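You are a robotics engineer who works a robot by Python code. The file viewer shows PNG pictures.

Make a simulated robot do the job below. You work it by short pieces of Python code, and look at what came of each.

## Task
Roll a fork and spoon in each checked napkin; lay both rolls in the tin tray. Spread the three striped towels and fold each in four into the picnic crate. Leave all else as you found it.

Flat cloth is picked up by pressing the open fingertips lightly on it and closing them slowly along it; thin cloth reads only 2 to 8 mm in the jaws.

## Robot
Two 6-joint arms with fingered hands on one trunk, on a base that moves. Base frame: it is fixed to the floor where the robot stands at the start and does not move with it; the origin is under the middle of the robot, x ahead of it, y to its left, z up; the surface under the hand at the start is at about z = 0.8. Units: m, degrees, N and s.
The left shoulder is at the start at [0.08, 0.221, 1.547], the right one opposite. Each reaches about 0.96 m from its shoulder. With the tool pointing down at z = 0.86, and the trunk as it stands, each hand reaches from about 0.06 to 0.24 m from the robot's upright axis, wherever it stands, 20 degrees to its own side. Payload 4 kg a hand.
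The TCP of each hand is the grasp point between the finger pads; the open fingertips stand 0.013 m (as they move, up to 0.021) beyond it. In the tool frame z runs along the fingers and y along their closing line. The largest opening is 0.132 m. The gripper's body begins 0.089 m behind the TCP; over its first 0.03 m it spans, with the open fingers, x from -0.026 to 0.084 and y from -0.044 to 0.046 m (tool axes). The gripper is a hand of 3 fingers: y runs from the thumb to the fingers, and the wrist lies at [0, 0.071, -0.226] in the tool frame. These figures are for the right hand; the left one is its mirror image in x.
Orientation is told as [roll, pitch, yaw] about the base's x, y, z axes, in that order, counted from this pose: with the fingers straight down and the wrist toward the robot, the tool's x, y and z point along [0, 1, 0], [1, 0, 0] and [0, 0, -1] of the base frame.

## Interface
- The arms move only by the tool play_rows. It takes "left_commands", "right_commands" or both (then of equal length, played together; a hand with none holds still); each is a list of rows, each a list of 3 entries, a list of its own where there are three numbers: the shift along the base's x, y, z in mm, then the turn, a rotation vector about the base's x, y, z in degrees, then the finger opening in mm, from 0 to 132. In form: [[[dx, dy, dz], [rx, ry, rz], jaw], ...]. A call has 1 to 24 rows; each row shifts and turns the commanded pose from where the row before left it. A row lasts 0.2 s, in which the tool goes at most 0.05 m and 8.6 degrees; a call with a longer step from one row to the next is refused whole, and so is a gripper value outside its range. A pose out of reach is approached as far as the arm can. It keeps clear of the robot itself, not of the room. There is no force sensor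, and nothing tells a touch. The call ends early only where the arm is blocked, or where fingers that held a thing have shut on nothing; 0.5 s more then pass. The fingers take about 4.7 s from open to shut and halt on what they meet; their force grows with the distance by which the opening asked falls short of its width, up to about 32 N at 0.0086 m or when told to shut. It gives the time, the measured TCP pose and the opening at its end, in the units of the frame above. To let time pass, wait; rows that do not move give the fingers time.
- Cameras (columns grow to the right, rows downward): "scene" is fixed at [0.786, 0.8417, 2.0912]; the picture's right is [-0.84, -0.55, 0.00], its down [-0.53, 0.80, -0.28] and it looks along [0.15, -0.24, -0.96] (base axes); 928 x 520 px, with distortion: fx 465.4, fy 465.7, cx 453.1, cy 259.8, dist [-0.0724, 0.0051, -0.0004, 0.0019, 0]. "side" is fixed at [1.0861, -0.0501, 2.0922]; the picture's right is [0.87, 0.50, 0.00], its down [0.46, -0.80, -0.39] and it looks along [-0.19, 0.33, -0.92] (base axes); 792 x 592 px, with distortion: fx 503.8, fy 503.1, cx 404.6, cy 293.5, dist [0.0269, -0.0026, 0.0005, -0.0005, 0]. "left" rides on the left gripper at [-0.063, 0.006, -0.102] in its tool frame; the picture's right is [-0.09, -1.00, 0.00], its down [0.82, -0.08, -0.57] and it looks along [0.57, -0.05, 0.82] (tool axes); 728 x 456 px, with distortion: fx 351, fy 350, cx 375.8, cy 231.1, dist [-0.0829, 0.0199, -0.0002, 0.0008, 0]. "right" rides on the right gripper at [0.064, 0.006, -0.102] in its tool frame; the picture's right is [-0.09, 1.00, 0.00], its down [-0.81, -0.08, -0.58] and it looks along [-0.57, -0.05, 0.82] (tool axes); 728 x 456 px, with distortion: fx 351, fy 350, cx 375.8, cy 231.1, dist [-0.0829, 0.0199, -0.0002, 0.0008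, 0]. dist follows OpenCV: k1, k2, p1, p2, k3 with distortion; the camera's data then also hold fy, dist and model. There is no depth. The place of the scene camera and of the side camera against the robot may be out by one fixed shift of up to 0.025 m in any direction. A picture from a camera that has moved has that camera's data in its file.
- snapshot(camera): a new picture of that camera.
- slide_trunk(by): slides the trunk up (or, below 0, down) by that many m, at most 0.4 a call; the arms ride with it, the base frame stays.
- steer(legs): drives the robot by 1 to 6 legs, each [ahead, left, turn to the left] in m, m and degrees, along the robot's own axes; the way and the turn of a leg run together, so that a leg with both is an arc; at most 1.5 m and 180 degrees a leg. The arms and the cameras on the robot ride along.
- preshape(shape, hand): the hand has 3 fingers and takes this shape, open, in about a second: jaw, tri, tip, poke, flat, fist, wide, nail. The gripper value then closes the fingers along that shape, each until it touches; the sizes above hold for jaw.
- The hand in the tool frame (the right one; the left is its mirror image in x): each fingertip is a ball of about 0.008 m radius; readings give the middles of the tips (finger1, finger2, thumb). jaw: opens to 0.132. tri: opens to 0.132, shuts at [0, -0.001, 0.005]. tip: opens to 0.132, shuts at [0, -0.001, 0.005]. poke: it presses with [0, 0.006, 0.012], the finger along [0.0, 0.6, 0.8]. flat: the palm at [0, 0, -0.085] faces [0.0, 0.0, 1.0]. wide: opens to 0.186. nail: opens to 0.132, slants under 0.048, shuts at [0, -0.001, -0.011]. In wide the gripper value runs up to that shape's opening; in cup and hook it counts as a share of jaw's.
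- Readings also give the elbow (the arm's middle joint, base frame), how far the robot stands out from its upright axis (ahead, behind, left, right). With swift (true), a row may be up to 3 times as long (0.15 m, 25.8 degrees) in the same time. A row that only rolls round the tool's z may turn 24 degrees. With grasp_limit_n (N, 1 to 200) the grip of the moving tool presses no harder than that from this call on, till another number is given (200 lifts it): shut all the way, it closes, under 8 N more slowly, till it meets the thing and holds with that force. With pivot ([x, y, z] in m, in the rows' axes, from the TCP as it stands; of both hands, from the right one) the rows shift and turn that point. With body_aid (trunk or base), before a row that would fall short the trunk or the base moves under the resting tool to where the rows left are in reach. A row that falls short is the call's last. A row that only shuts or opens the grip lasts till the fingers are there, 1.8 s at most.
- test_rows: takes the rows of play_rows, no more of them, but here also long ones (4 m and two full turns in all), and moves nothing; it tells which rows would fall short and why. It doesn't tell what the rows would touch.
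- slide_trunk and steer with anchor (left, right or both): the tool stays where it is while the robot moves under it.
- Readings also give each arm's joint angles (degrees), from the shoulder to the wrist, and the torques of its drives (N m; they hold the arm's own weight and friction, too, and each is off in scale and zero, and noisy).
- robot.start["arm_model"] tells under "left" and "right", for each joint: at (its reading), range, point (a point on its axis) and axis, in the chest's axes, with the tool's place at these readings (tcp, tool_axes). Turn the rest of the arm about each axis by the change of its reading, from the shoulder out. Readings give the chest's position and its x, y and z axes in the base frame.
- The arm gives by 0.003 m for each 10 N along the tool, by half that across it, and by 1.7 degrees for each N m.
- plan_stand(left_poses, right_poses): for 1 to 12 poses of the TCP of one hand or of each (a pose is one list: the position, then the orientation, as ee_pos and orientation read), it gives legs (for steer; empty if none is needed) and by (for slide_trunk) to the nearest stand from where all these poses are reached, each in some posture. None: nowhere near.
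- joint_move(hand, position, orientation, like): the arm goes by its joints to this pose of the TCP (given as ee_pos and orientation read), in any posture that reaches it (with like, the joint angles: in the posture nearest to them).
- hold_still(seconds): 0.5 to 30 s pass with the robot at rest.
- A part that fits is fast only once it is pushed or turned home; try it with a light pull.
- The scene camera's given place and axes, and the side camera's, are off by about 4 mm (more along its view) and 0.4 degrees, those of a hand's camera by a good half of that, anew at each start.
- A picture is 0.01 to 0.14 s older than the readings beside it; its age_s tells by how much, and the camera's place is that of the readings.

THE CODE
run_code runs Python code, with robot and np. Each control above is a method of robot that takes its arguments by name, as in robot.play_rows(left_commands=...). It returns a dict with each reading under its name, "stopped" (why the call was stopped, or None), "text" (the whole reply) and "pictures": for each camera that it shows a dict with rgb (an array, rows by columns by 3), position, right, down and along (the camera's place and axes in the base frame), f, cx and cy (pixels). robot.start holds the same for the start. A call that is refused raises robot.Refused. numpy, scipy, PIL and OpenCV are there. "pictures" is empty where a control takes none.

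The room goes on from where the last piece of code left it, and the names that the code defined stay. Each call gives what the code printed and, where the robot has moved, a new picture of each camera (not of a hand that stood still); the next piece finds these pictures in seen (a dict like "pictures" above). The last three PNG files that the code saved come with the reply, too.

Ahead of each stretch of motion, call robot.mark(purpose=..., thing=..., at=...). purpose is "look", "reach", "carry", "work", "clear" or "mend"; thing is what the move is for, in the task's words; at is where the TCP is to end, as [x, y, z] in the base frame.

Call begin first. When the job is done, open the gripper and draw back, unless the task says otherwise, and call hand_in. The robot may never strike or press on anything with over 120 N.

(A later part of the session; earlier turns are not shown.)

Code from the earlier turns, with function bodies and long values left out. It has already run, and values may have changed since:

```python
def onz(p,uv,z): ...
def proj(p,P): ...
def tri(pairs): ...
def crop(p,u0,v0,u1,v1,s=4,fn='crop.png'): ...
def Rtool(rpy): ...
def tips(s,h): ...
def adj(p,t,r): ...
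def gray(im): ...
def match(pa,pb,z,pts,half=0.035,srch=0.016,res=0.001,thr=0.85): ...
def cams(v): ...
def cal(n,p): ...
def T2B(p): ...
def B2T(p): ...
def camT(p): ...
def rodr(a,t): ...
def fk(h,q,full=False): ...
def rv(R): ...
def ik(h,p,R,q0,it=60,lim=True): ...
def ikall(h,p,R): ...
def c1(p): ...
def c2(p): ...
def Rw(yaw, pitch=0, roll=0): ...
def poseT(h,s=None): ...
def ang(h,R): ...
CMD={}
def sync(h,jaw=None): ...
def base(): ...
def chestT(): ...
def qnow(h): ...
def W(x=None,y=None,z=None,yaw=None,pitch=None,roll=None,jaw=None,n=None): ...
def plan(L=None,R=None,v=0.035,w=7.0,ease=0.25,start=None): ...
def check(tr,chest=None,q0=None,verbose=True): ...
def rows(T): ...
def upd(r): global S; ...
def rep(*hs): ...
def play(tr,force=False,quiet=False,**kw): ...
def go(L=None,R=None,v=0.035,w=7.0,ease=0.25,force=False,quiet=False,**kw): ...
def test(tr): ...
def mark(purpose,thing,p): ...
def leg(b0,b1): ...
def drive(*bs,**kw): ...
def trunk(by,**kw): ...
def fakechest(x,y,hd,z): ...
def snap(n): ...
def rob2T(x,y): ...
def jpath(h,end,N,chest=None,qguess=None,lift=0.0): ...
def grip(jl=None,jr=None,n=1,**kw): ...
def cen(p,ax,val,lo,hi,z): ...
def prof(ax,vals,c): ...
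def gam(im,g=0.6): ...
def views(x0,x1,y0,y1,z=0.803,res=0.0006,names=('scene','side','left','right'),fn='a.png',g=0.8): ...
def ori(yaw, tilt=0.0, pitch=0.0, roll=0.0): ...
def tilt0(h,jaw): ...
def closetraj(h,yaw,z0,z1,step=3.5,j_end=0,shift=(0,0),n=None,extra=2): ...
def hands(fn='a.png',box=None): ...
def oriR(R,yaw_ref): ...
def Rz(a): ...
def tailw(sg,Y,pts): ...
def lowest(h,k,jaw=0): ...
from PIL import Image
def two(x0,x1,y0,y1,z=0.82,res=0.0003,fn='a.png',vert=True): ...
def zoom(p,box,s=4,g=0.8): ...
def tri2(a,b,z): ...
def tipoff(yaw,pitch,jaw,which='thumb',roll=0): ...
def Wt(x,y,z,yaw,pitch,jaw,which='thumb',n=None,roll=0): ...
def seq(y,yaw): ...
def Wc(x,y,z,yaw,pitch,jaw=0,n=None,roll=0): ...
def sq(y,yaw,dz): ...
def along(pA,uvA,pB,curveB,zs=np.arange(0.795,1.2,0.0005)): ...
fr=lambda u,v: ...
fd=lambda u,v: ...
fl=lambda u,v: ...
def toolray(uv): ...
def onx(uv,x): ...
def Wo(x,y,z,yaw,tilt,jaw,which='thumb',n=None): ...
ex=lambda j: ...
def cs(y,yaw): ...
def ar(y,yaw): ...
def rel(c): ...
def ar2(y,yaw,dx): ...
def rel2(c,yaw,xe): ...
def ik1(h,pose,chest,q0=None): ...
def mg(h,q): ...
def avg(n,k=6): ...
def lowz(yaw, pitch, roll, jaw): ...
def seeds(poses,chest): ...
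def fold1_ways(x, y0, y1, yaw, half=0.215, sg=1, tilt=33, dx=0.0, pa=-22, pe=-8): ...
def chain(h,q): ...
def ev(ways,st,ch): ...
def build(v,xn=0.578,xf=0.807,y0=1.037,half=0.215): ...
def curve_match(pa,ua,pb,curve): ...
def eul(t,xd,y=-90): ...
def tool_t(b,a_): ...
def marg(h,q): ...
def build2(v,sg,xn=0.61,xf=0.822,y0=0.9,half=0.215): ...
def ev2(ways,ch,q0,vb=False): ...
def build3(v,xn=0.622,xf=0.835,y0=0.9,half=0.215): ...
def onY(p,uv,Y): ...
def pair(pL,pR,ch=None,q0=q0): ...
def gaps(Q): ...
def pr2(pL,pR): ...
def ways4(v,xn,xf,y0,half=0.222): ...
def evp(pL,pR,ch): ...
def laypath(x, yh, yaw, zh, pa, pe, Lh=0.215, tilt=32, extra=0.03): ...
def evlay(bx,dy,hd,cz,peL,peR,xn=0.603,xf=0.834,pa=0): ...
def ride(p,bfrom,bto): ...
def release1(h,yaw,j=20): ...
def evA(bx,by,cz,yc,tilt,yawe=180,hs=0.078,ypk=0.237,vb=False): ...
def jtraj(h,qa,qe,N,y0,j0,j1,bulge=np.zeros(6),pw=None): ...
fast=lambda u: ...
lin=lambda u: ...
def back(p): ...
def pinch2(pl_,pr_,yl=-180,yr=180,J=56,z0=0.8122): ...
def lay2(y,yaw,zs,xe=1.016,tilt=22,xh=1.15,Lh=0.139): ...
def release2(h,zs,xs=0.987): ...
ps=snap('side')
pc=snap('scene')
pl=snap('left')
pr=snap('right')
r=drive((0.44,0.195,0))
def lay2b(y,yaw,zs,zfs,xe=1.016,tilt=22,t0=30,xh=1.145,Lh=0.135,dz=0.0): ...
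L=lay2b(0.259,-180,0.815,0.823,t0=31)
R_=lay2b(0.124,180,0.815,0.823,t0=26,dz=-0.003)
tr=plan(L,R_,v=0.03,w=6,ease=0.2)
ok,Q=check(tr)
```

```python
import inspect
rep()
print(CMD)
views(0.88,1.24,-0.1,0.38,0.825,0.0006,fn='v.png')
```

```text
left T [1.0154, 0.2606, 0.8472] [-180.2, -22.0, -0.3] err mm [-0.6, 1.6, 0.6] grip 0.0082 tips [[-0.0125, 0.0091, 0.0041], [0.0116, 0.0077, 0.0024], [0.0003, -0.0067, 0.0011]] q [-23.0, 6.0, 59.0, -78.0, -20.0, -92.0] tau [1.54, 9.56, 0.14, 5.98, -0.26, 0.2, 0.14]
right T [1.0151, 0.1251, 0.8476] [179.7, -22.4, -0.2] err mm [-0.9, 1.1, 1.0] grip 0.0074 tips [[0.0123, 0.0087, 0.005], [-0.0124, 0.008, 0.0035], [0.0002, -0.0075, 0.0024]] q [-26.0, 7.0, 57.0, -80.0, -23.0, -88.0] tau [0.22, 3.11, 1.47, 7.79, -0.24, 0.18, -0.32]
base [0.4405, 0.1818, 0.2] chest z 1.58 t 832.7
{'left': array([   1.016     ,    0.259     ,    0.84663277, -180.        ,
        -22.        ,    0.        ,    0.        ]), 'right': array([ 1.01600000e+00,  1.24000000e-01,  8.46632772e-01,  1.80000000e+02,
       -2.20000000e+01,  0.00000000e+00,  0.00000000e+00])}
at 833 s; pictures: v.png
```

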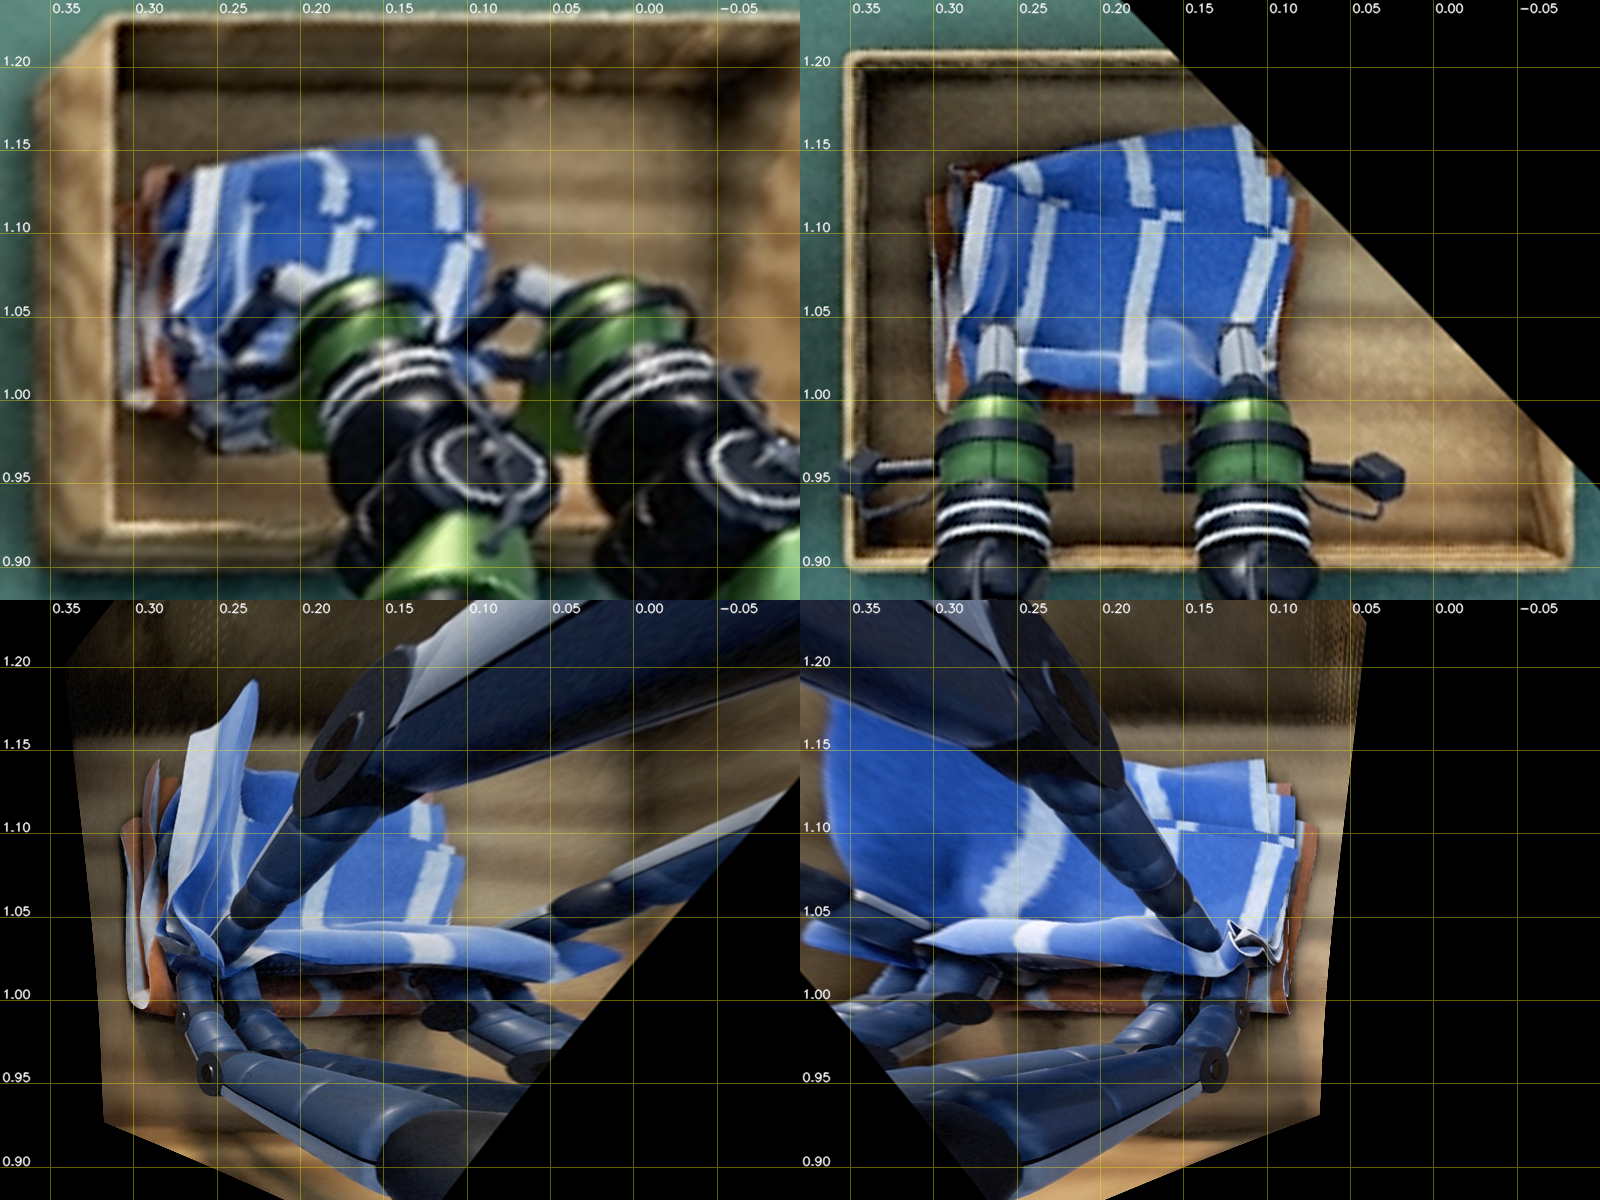

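```python
a=zoom(snap('left'),(200,0,728,456),2,0.6); b=zoom(snap('right'),(0,0,528,456),2,0.6)
Image.fromarray(np.hstack([a,b])).save('a.png')
two(0.95,1.2,0.05,0.33,0.828,0.0003,'b.png',False)
```

```text
at 833 s; pictures: b.png
```

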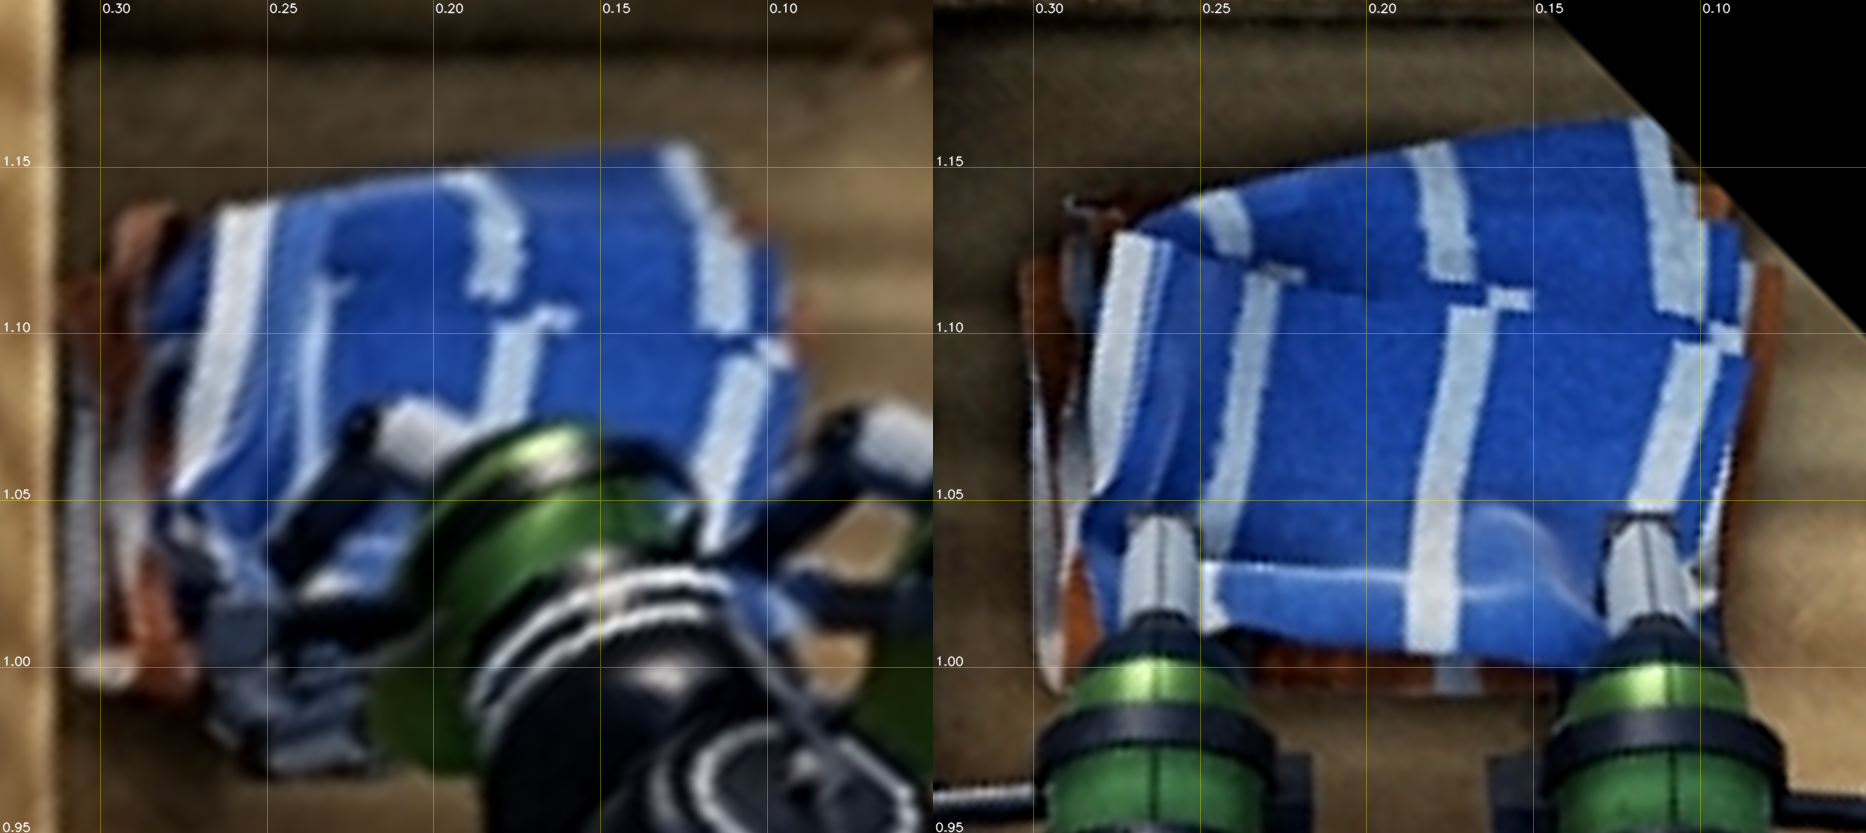

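```python
a=zoom(snap('left'),(200,0,728,456),2,0.6); b=zoom(snap('right'),(0,0,528,456),2,0.6)
Image.fromarray(np.hstack([a,b])).save('c.png')
```

```text
at 833 s; pictures: none, as the robot has not moved
```

```python
Image.fromarray(np.asarray(a)).save('a.png'); Image.fromarray(np.asarray(b)).save('b.png'); print(np.asarray(a).shape)
```

```text
(912, 1056, 3)
at 833 s; pictures: a.png, b.png
```

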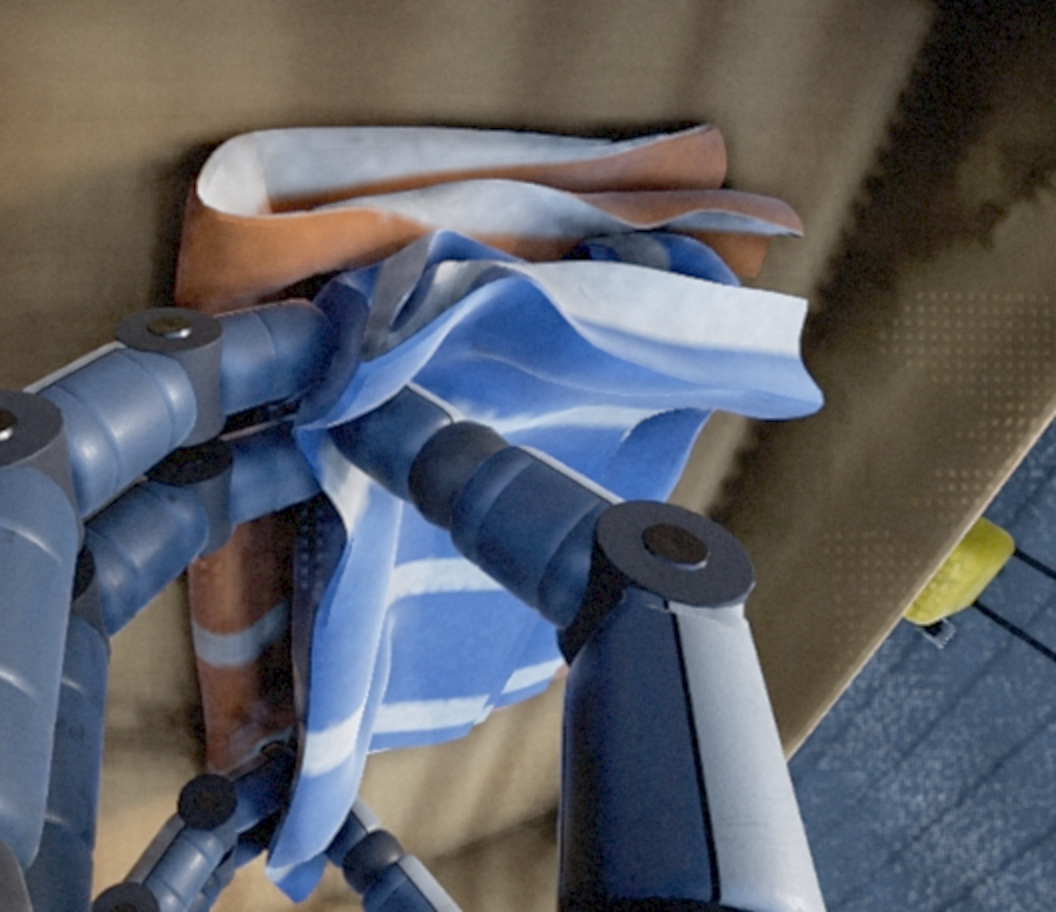

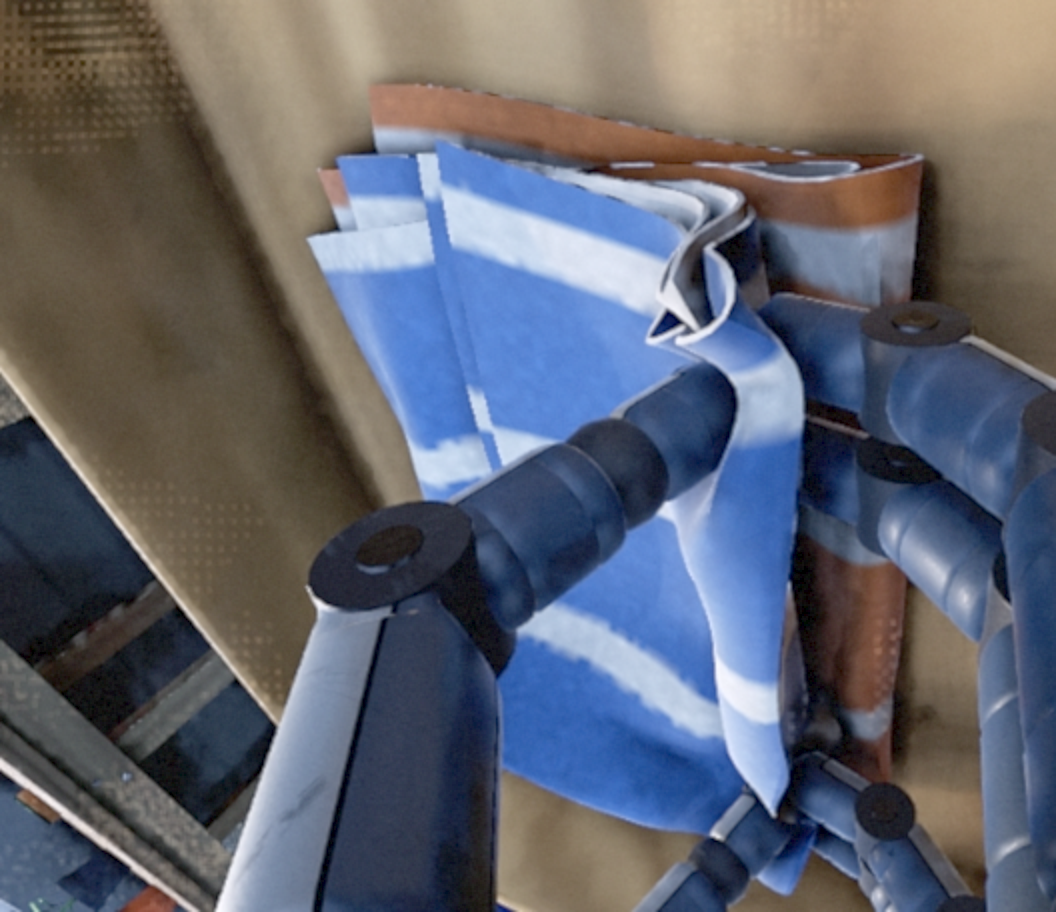

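```python
mark('work','blue striped towel',(1.045,0.128,0.848))
L=[W(1.04,0.259,0.875,-180,-24,0),W(1.065,0.259,0.90,-180,-26,0),W(1.078,0.257,0.912,-180,-28,0)]
R=[W(1.035,0.124,0.885,180,-24,0),W(1.07,0.126,0.924,180,-28,0),W(1.115,0.128,0.928,180,-30,0)]
tr=plan(L,R,0.025,6,0.2); ok,Q=check(tr); print(ok,gaps(Q))
if ok:
    play(tr,quiet=True); rep()
    views(0.95,1.22,0.03,0.35,0.828,0.00045,fn='v.png')
    Image.fromarray(np.asarray(zoom(snap('right'),(0,0,528,456),2,0.6))).save('b.png')
```

```text
left 7 rows err 0.0001 margin [84.0, 73.0, 55.0, 85.0, 95.0, 70.0] maxstep 3.0 end [-21.0, 10.0, 62.0, -74.0, -20.0, -99.0]
right 7 rows err 0.0001 margin [82.0, 73.0, 54.0, 83.0, 91.0, 67.0] maxstep 6.0 end [-21.0, 16.0, 56.0, -81.0, -20.0, -92.0]
arm gap (axes) 0.131
True [0.13499879 0.13507593 0.13502922 0.13470439 0.13406942 0.13348111
 0.1320266  0.13088891]
left T [1.0776, 0.2582, 0.9127] [-180.0, -28.0, -0.0] err mm [-0.4, 1.2, 0.7] grip 0.0082 tips [[-0.0125, 0.0091, 0.0041], [0.0116, 0.0077, 0.0024], [0.0003, -0.0067, 0.0011]] q [-21.0, 9.0, 64.0, -72.0, -20.0, -101.0] tau [1.52, 10.17, 0.01, 6.55, -0.28, 0.21, 0.11]
right T [1.1138, 0.1294, 0.9286] [180.1, -29.9, -0.1] err mm [-1.2, 1.4, 0.6] grip 0.0074 tips [[0.0123, 0.0087, 0.005], [-0.0124, 0.008, 0.0035], [0.0002, -0.0075, 0.0024]] q [-22.0, 14.0, 59.0, -78.0, -21.0, -95.0] tau [0.07, 5.35, 1.05, 9.91, -0.37, 0.2, -0.45]
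base [0.4405, 0.1818, 0.2] chest z 1.58 t 834.7
at 835 s; pictures: scene, right, left, side, v.png, b.png
```

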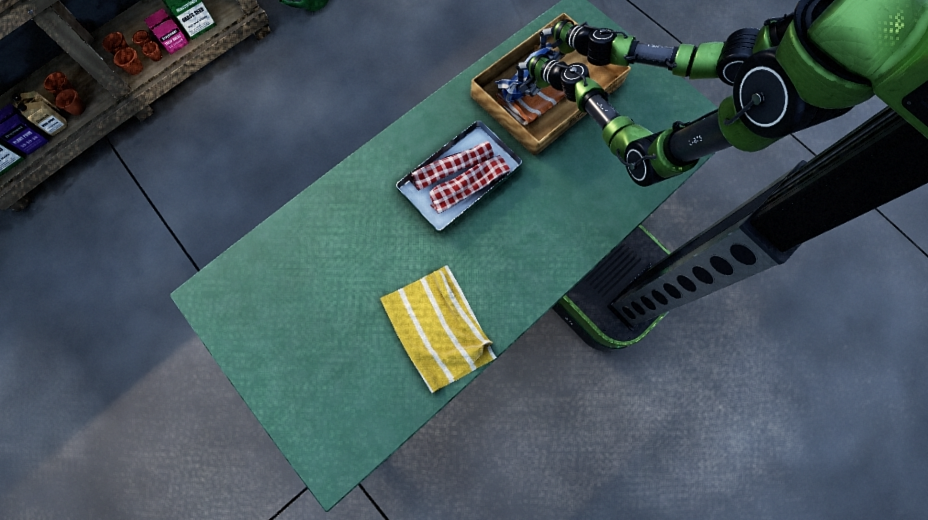

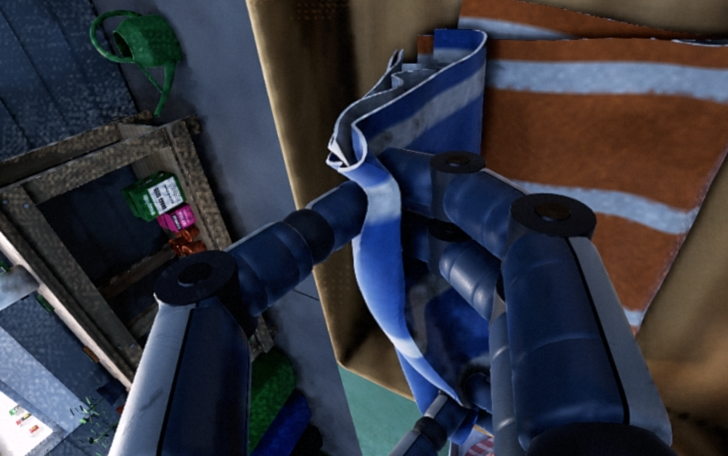

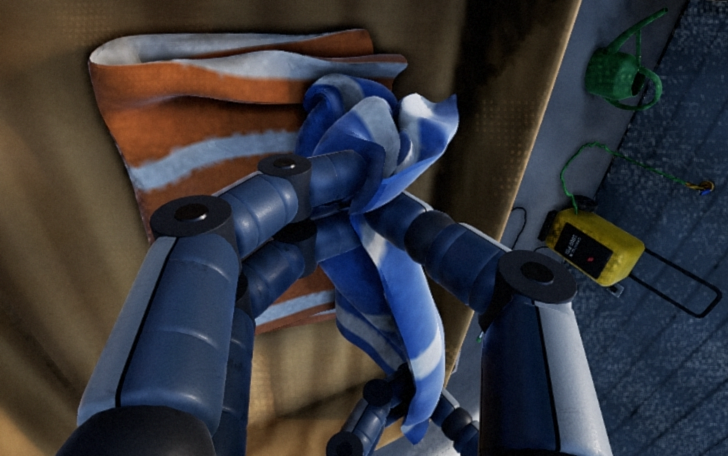

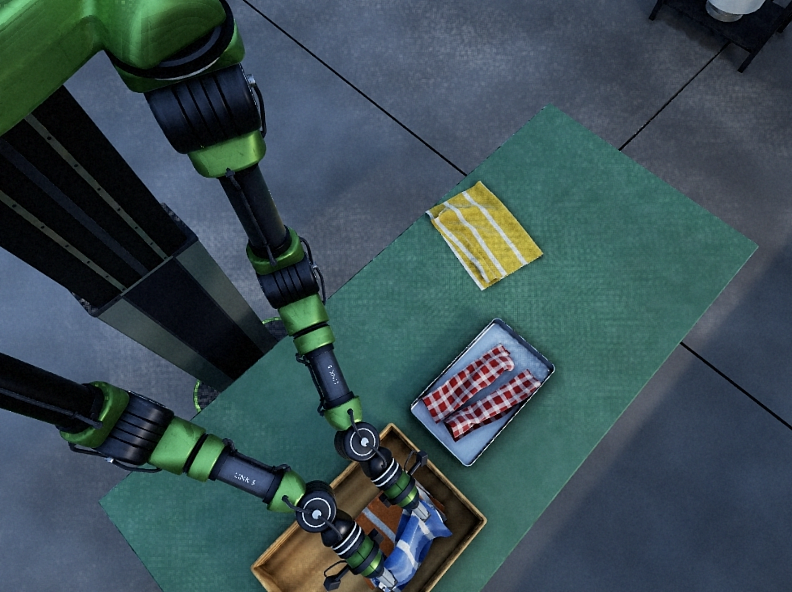

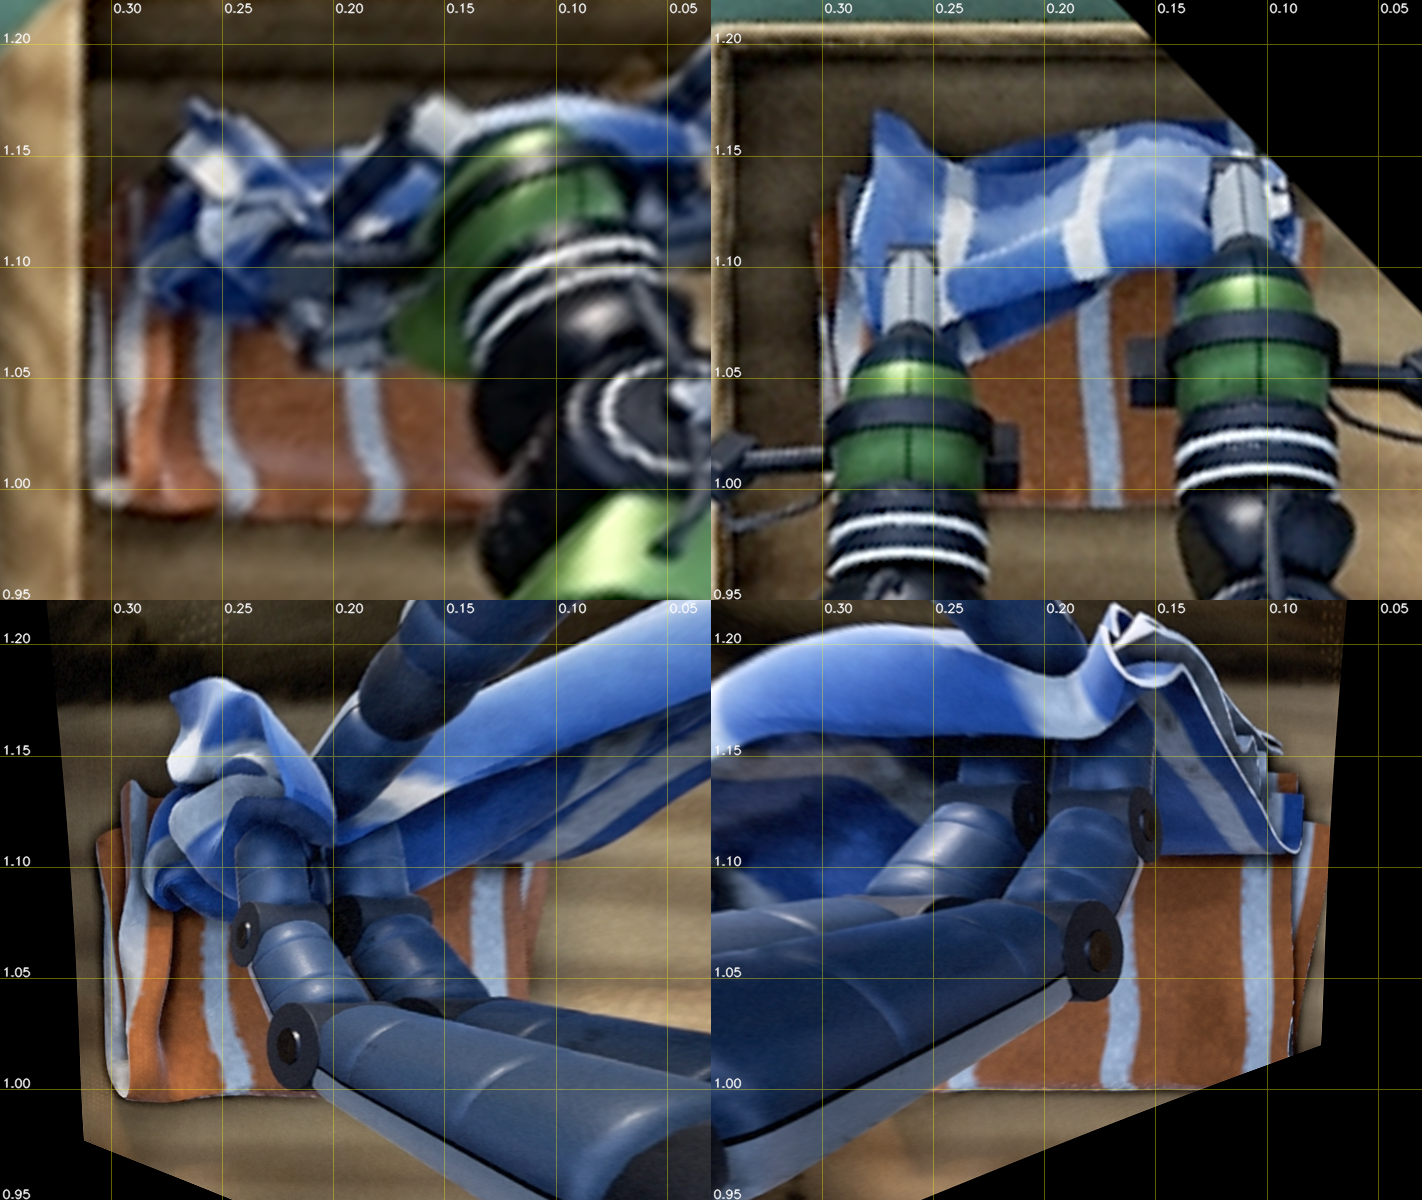

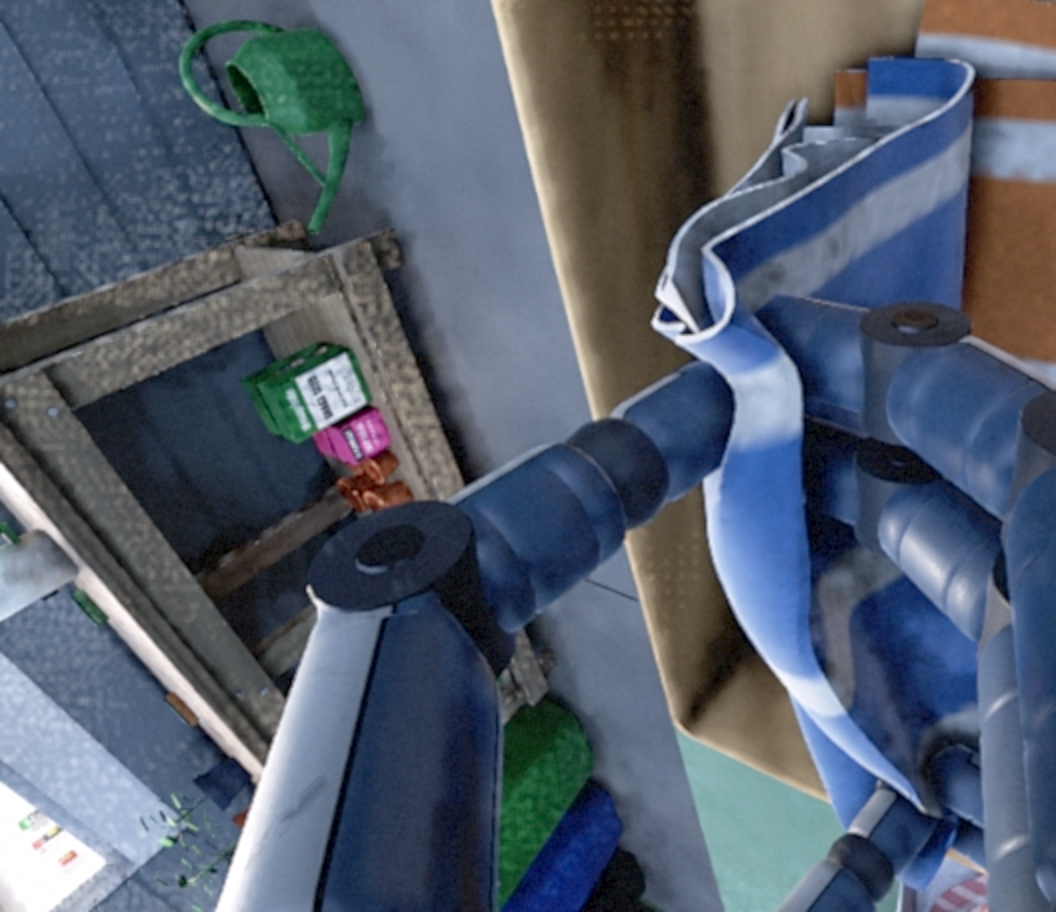

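```python
L=[W(1.068,0.2575,0.897,-180,-29,0),W(1.048,0.258,0.877,-180,-27,0),W(1.026,0.258,0.857,-180,-24,0),W(1.018,0.258,0.848,-180,-22,0,n=2)]
R=[W(1.111,0.129,0.903,180,-33,0),W(1.088,0.129,0.879,180,-30,0),W(1.063,0.128,0.858,180,-25,0),W(1.052,0.127,0.849,180,-22,0,n=2)]
tr=plan(L,R,0.025,6,0.2); ok,Q=check(tr); print(ok,gaps(Q))
if ok:
    play(tr,quiet=True); rep()
    views(0.95,1.22,0.03,0.35,0.828,0.00045,fn='v.png')
    Image.fromarray(np.asarray(zoom(snap('right'),(0,0,528,456),2,0.6))).save('b.png')
    Image.fromarray(np.asarray(zoom(snap('left'),(200,0,728,456),2,0.6))).save('a.png')
```

```text
left 7 rows err 0.0001 margin [84.0, 73.0, 55.0, 77.0, 95.0, 73.0] maxstep 8.0 end [-23.0, 7.0, 57.0, -79.0, -20.0, -91.0]
right 7 rows err 0.0001 margin [84.0, 81.0, 44.0, 55.0, 92.0, 80.0] maxstep 20.0 end [-23.0, 15.0, 47.0, -85.0, -21.0, -84.0]
arm gap (axes) 0.129
True [0.13087331 0.12890157 0.12891907 0.1292023  0.13024219 0.13118016
 0.1318566  0.13213325]
left T [1.0173, 0.2595, 0.8482] [-179.9, -22.1, -0.1] err mm [-0.7, 1.5, 0.2] grip 0.0082 tips [[-0.0125, 0.0091, 0.0041], [0.0116, 0.0077, 0.0024], [0.0003, -0.0067, 0.0011]] q [-23.0, 6.0, 58.0, -78.0, -20.0, -92.0] tau [1.84, 10.16, -0.18, 5.38, -0.11, 0.19, 0.12]
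right T [1.051, 0.1282, 0.8499] [179.9, -22.3, 0.1] err mm [-1.0, 1.2, 0.9] grip 0.0074 tips [[0.0123, 0.0087, 0.005], [-0.0124, 0.008, 0.0035], [0.0002, -0.0075, 0.0024]] q [-24.0, 13.0, 49.0, -84.0, -21.0, -85.0] tau [-0.15, 4.74, 1.13, 8.29, -0.17, 0.28, -0.47]
base [0.4405, 0.1818, 0.2] chest z 1.58 t 836.8
at 837 s; pictures: scene, right, left, side, v.png, b.png, a.png
```

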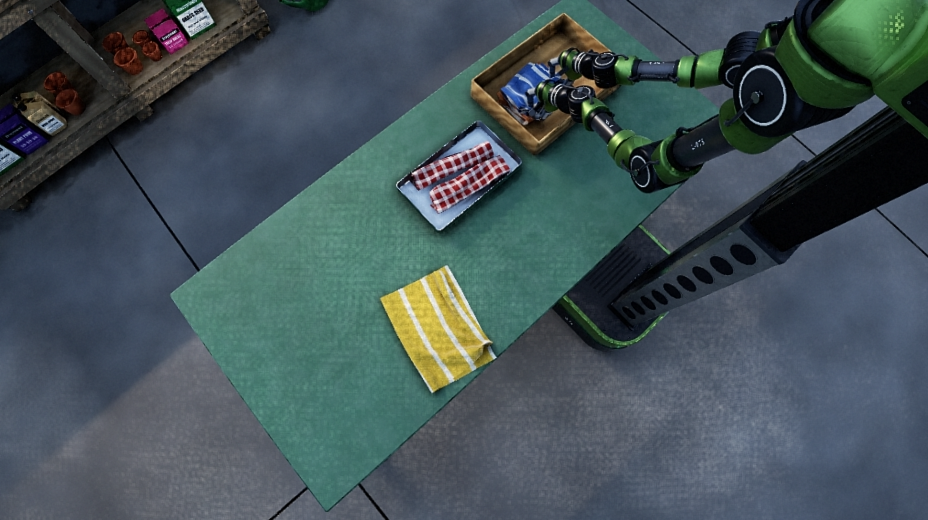

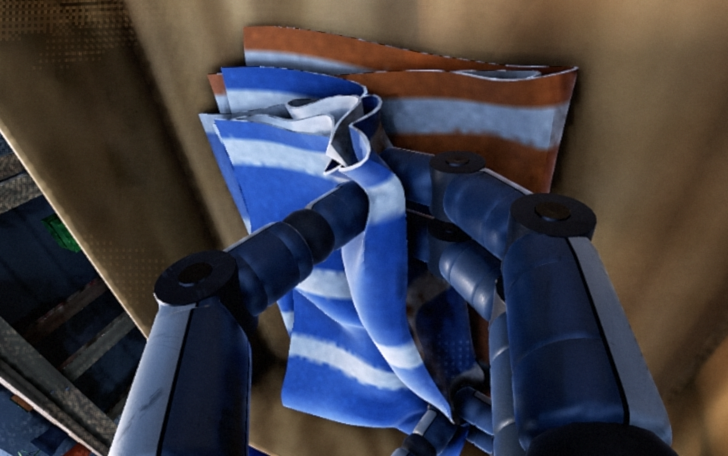

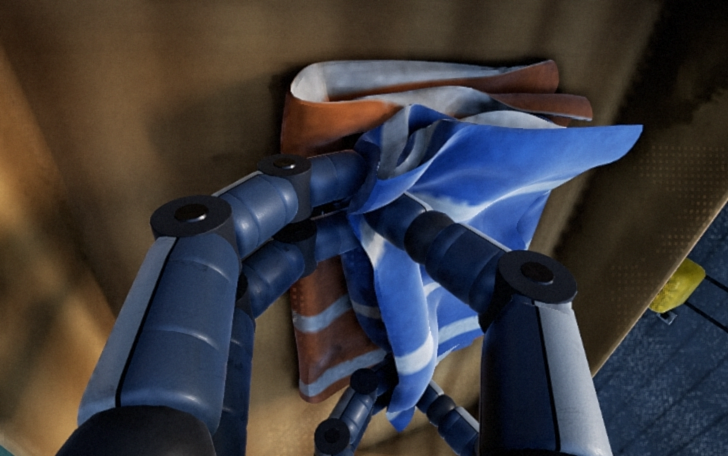

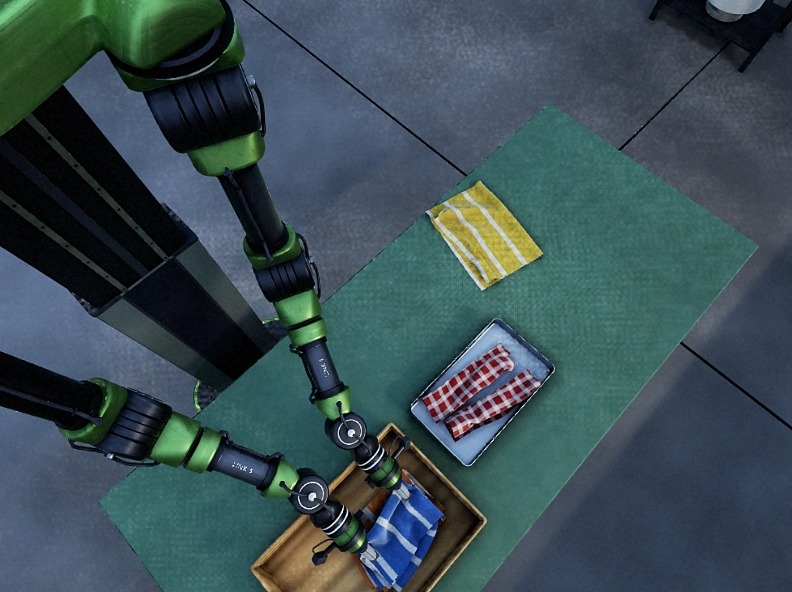

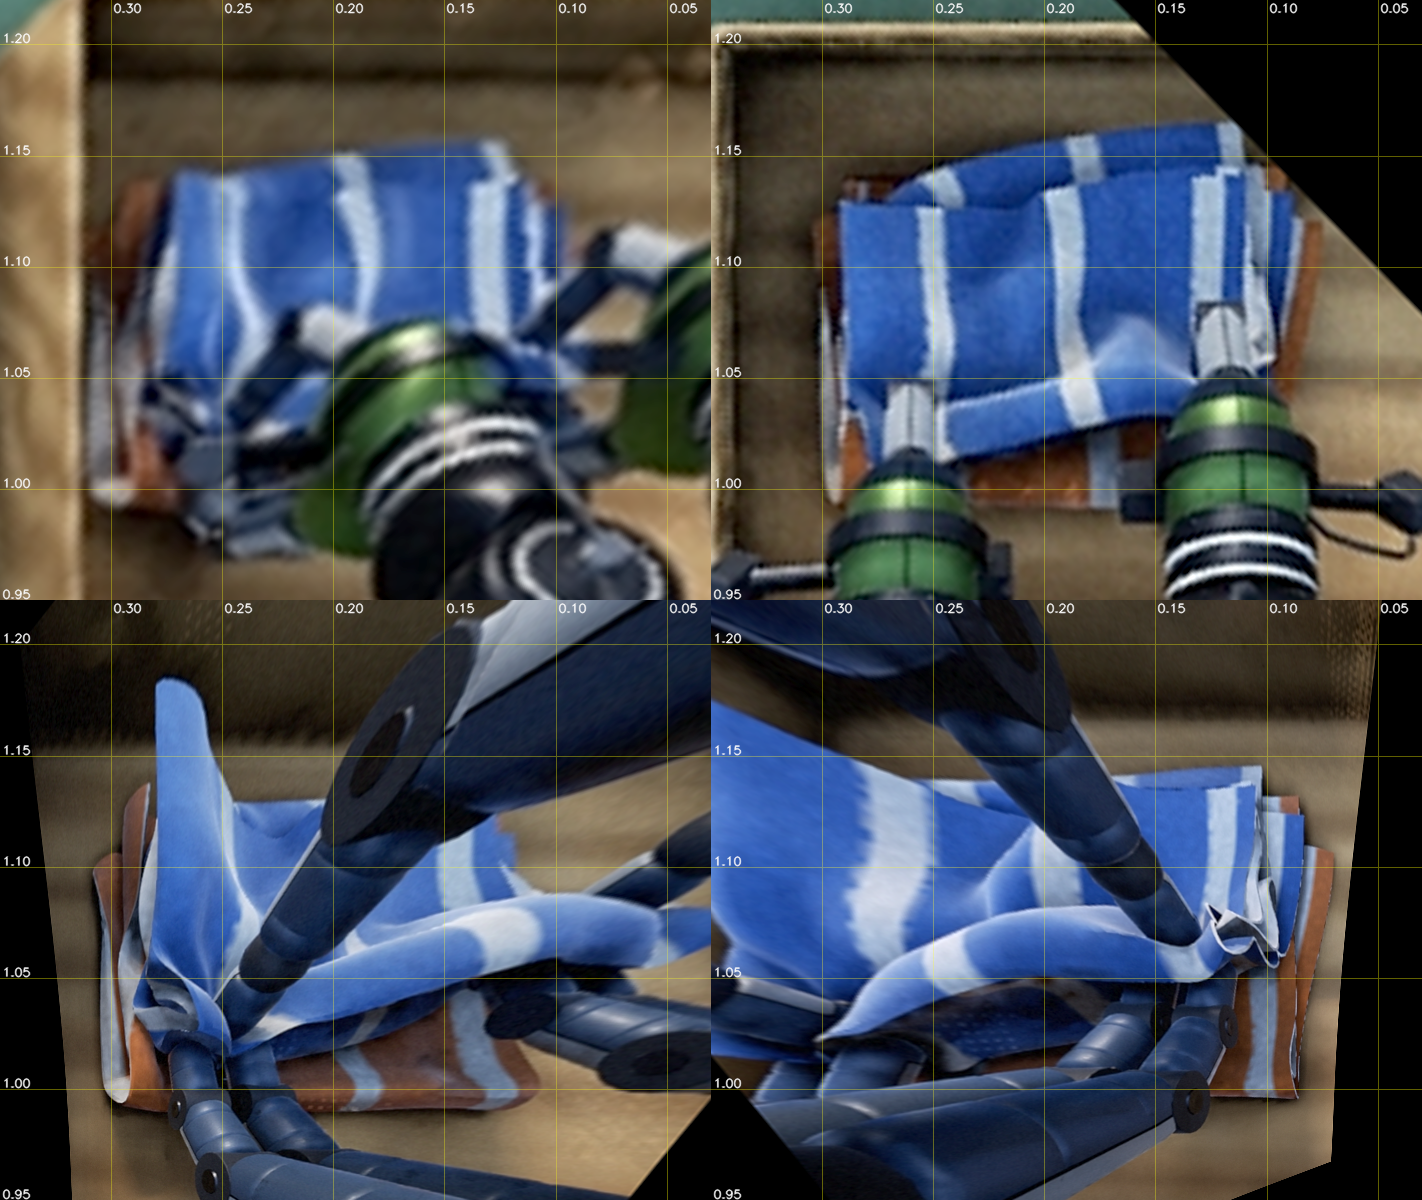

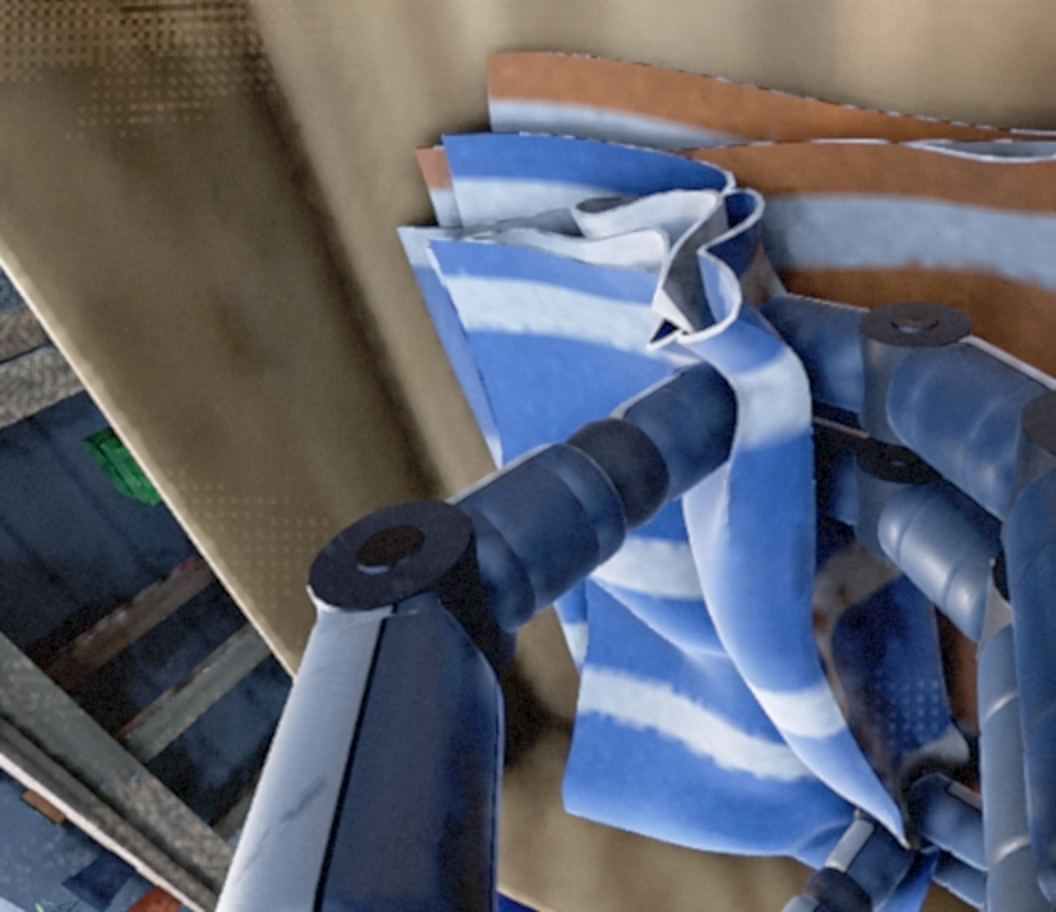

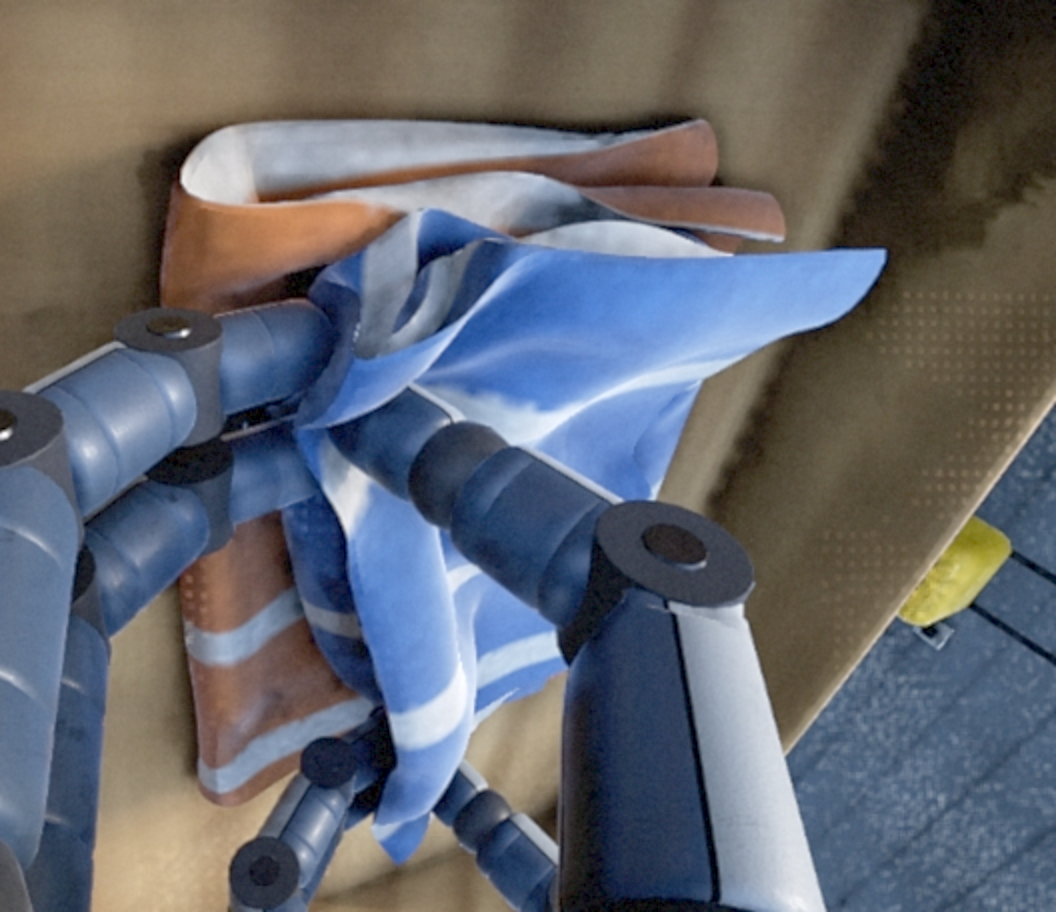

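```python
mark('clear','blue striped towel',(0.98,0.19,0.925))
L=release2('left',0.825); R=release2('right',0.825,0.992)
R[2]['n']=4; L[2]['n']=4
tr=plan(L,R,0.03,6,0.2); ok,Q=check(tr); print(ok,gaps(Q))
for h in tr: print(h); print(np.round(np.array(tr[h]),3))
```

```text
left 12 rows err 0.0001 margin [83.0, 71.0, 55.0, 85.0, 68.0, 21.0] maxstep 12.0 end [-21.0, 5.0, 81.0, -19.0, -47.0, -151.0]
right 12 rows err 0.0001 margin [82.0, 72.0, 45.0, 79.0, 67.0, 24.0] maxstep 13.0 end [-23.0, 6.0, 80.0, -21.0, -48.0, -148.0]
arm gap (axes) 0.131
True [0.132154   0.13212045 0.13206776 0.13204165 0.13204292 0.13201441
 0.13176677 0.131451   0.13123977 0.13111989 0.13108996 0.13102654
 0.13099926]
left
[[   1.018    0.258    0.848 -180.     -22.       0.       0.   ]
 [   1.018    0.258    0.848 -180.     -22.       0.       4.111]
 [   1.016    0.258    0.849 -180.     -22.       0.      12.209]
 [   1.014    0.258    0.849 -180.     -22.       0.      17.048]
 [   1.012    0.258    0.85  -180.     -22.       0.      18.   ]
 [   1.009    0.258    0.849 -180.     -21.854    0.      18.   ]
 [   1.002    0.258    0.849 -180.     -19.978    0.      18.   ]
 [   0.994    0.258    0.849 -180.     -16.639    0.      18.   ]
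 [   0.989    0.258    0.849 -180.     -12.734    0.      18.   ]
 [   0.987    0.258    0.852 -180.      -9.046    0.      18.   ]
 [   0.989    0.258    0.885 -180.      -5.397    0.      18.167]
 [   0.984    0.258    0.914 -180.      -2.802    0.      22.859]
 [   0.98     0.258    0.925 -180.      -2.       0.      26.   ]]
right
[[ 1.0520e+00  1.2700e-01  8.4900e-01  1.8000e+02 -2.2000e+01  0.0000e+00
   0.0000e+00]
 [ 1.0520e+00  1.2700e-01  8.4900e-01  1.8000e+02 -2.2000e+01  0.0000e+00
   4.1110e+00]
 [ 1.0500e+00  1.2700e-01  8.4900e-01  1.8000e+02 -2.2000e+01  0.0000e+00
   1.2209e+01]
 [ 1.0480e+00  1.2700e-01  8.4900e-01  1.8000e+02 -2.2000e+01  0.0000e+00
   1.7048e+01]
 [ 1.0460e+00  1.2700e-01  8.5000e-01  1.8000e+02 -2.2000e+01  0.0000e+00
   1.8000e+01]
 [ 1.0420e+00  1.2700e-01  8.4900e-01  1.8000e+02 -2.1854e+01  0.0000e+00
   1.8000e+01]
 [ 1.0280e+00  1.2700e-01  8.4900e-01  1.8000e+02 -1.9978e+01  0.0000e+00
   1.8000e+01]
 [ 1.0110e+00  1.2700e-01  8.4900e-01  1.8000e+02 -1.6639e+01  0.0000e+00
   1.8000e+01]
 [ 9.9600e-01  1.2700e-01  8.4900e-01  1.8000e+02 -1.2734e+01  0.0000e+00
   1.8000e+01]
 [ 9.9200e-01  1.2700e-01  8.5200e-01  1.8000e+02 -9.0460e+00  0.0000e+00
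   1.8000e+01]
 [ 9.9400e-01  1.2700e-01  8.8500e-01  1.8000e+02 -5.3970e+00  0.0000e+00
   1.8167e+01]
 [ 9.8600e-01  1.2700e-01  9.1400e-01  1.8000e+02 -2.8020e+00  0.0000e+00
   2.2859e+01]
 [ 9.8000e-01  1.2700e-01  9.2500e-01  1.8000e+02 -2.0000e+00  0.0000e+00
   2.6000e+01]]
at 837 s; pictures: none, as the robot has not moved
```

```python
play(tr,quiet=True); rep()
views(0.93,1.2,0.03,0.35,0.828,0.00045,fn='v.png')
Image.fromarray(np.asarray(zoom(snap('right'),(0,0,528,456),2,0.6))).save('b.png')
Image.fromarray(np.asarray(zoom(snap('left'),(200,0,728,456),2,0.6))).save('a.png')
```

```text
left T [0.9788, 0.2592, 0.925] [-179.9, -1.9, -0.3] err mm [-1.2, 1.2, -0.0] grip 0.0242 tips [[-0.0122, 0.0201, 0.0061], [0.0121, 0.0211, 0.005], [0.0003, -0.0215, 0.0043]] q [-21.0, 4.0, 82.0, -19.0, -48.0, -151.0] tau [1.53, 10.67, -0.33, 6.1, 0.01, 0.49, 0.01]
right T [0.9791, 0.1284, 0.9255] [180.2, -2.2, -0.1] err mm [-0.9, 1.4, 0.5] grip 0.0254 tips [[0.0122, 0.0214, 0.005], [-0.0119, 0.0211, 0.0052], [-0.0001, -0.0223, 0.0044]] q [-24.0, 5.0, 81.0, -21.0, -48.0, -148.0] tau [-0.55, 3.91, 0.71, 9.49, -0.17, 0.33, -0.36]
base [0.4405, 0.1818, 0.2] chest z 1.58 t 839.9
at 840 s; pictures: scene, right, left, side, v.png, b.png, a.png
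```

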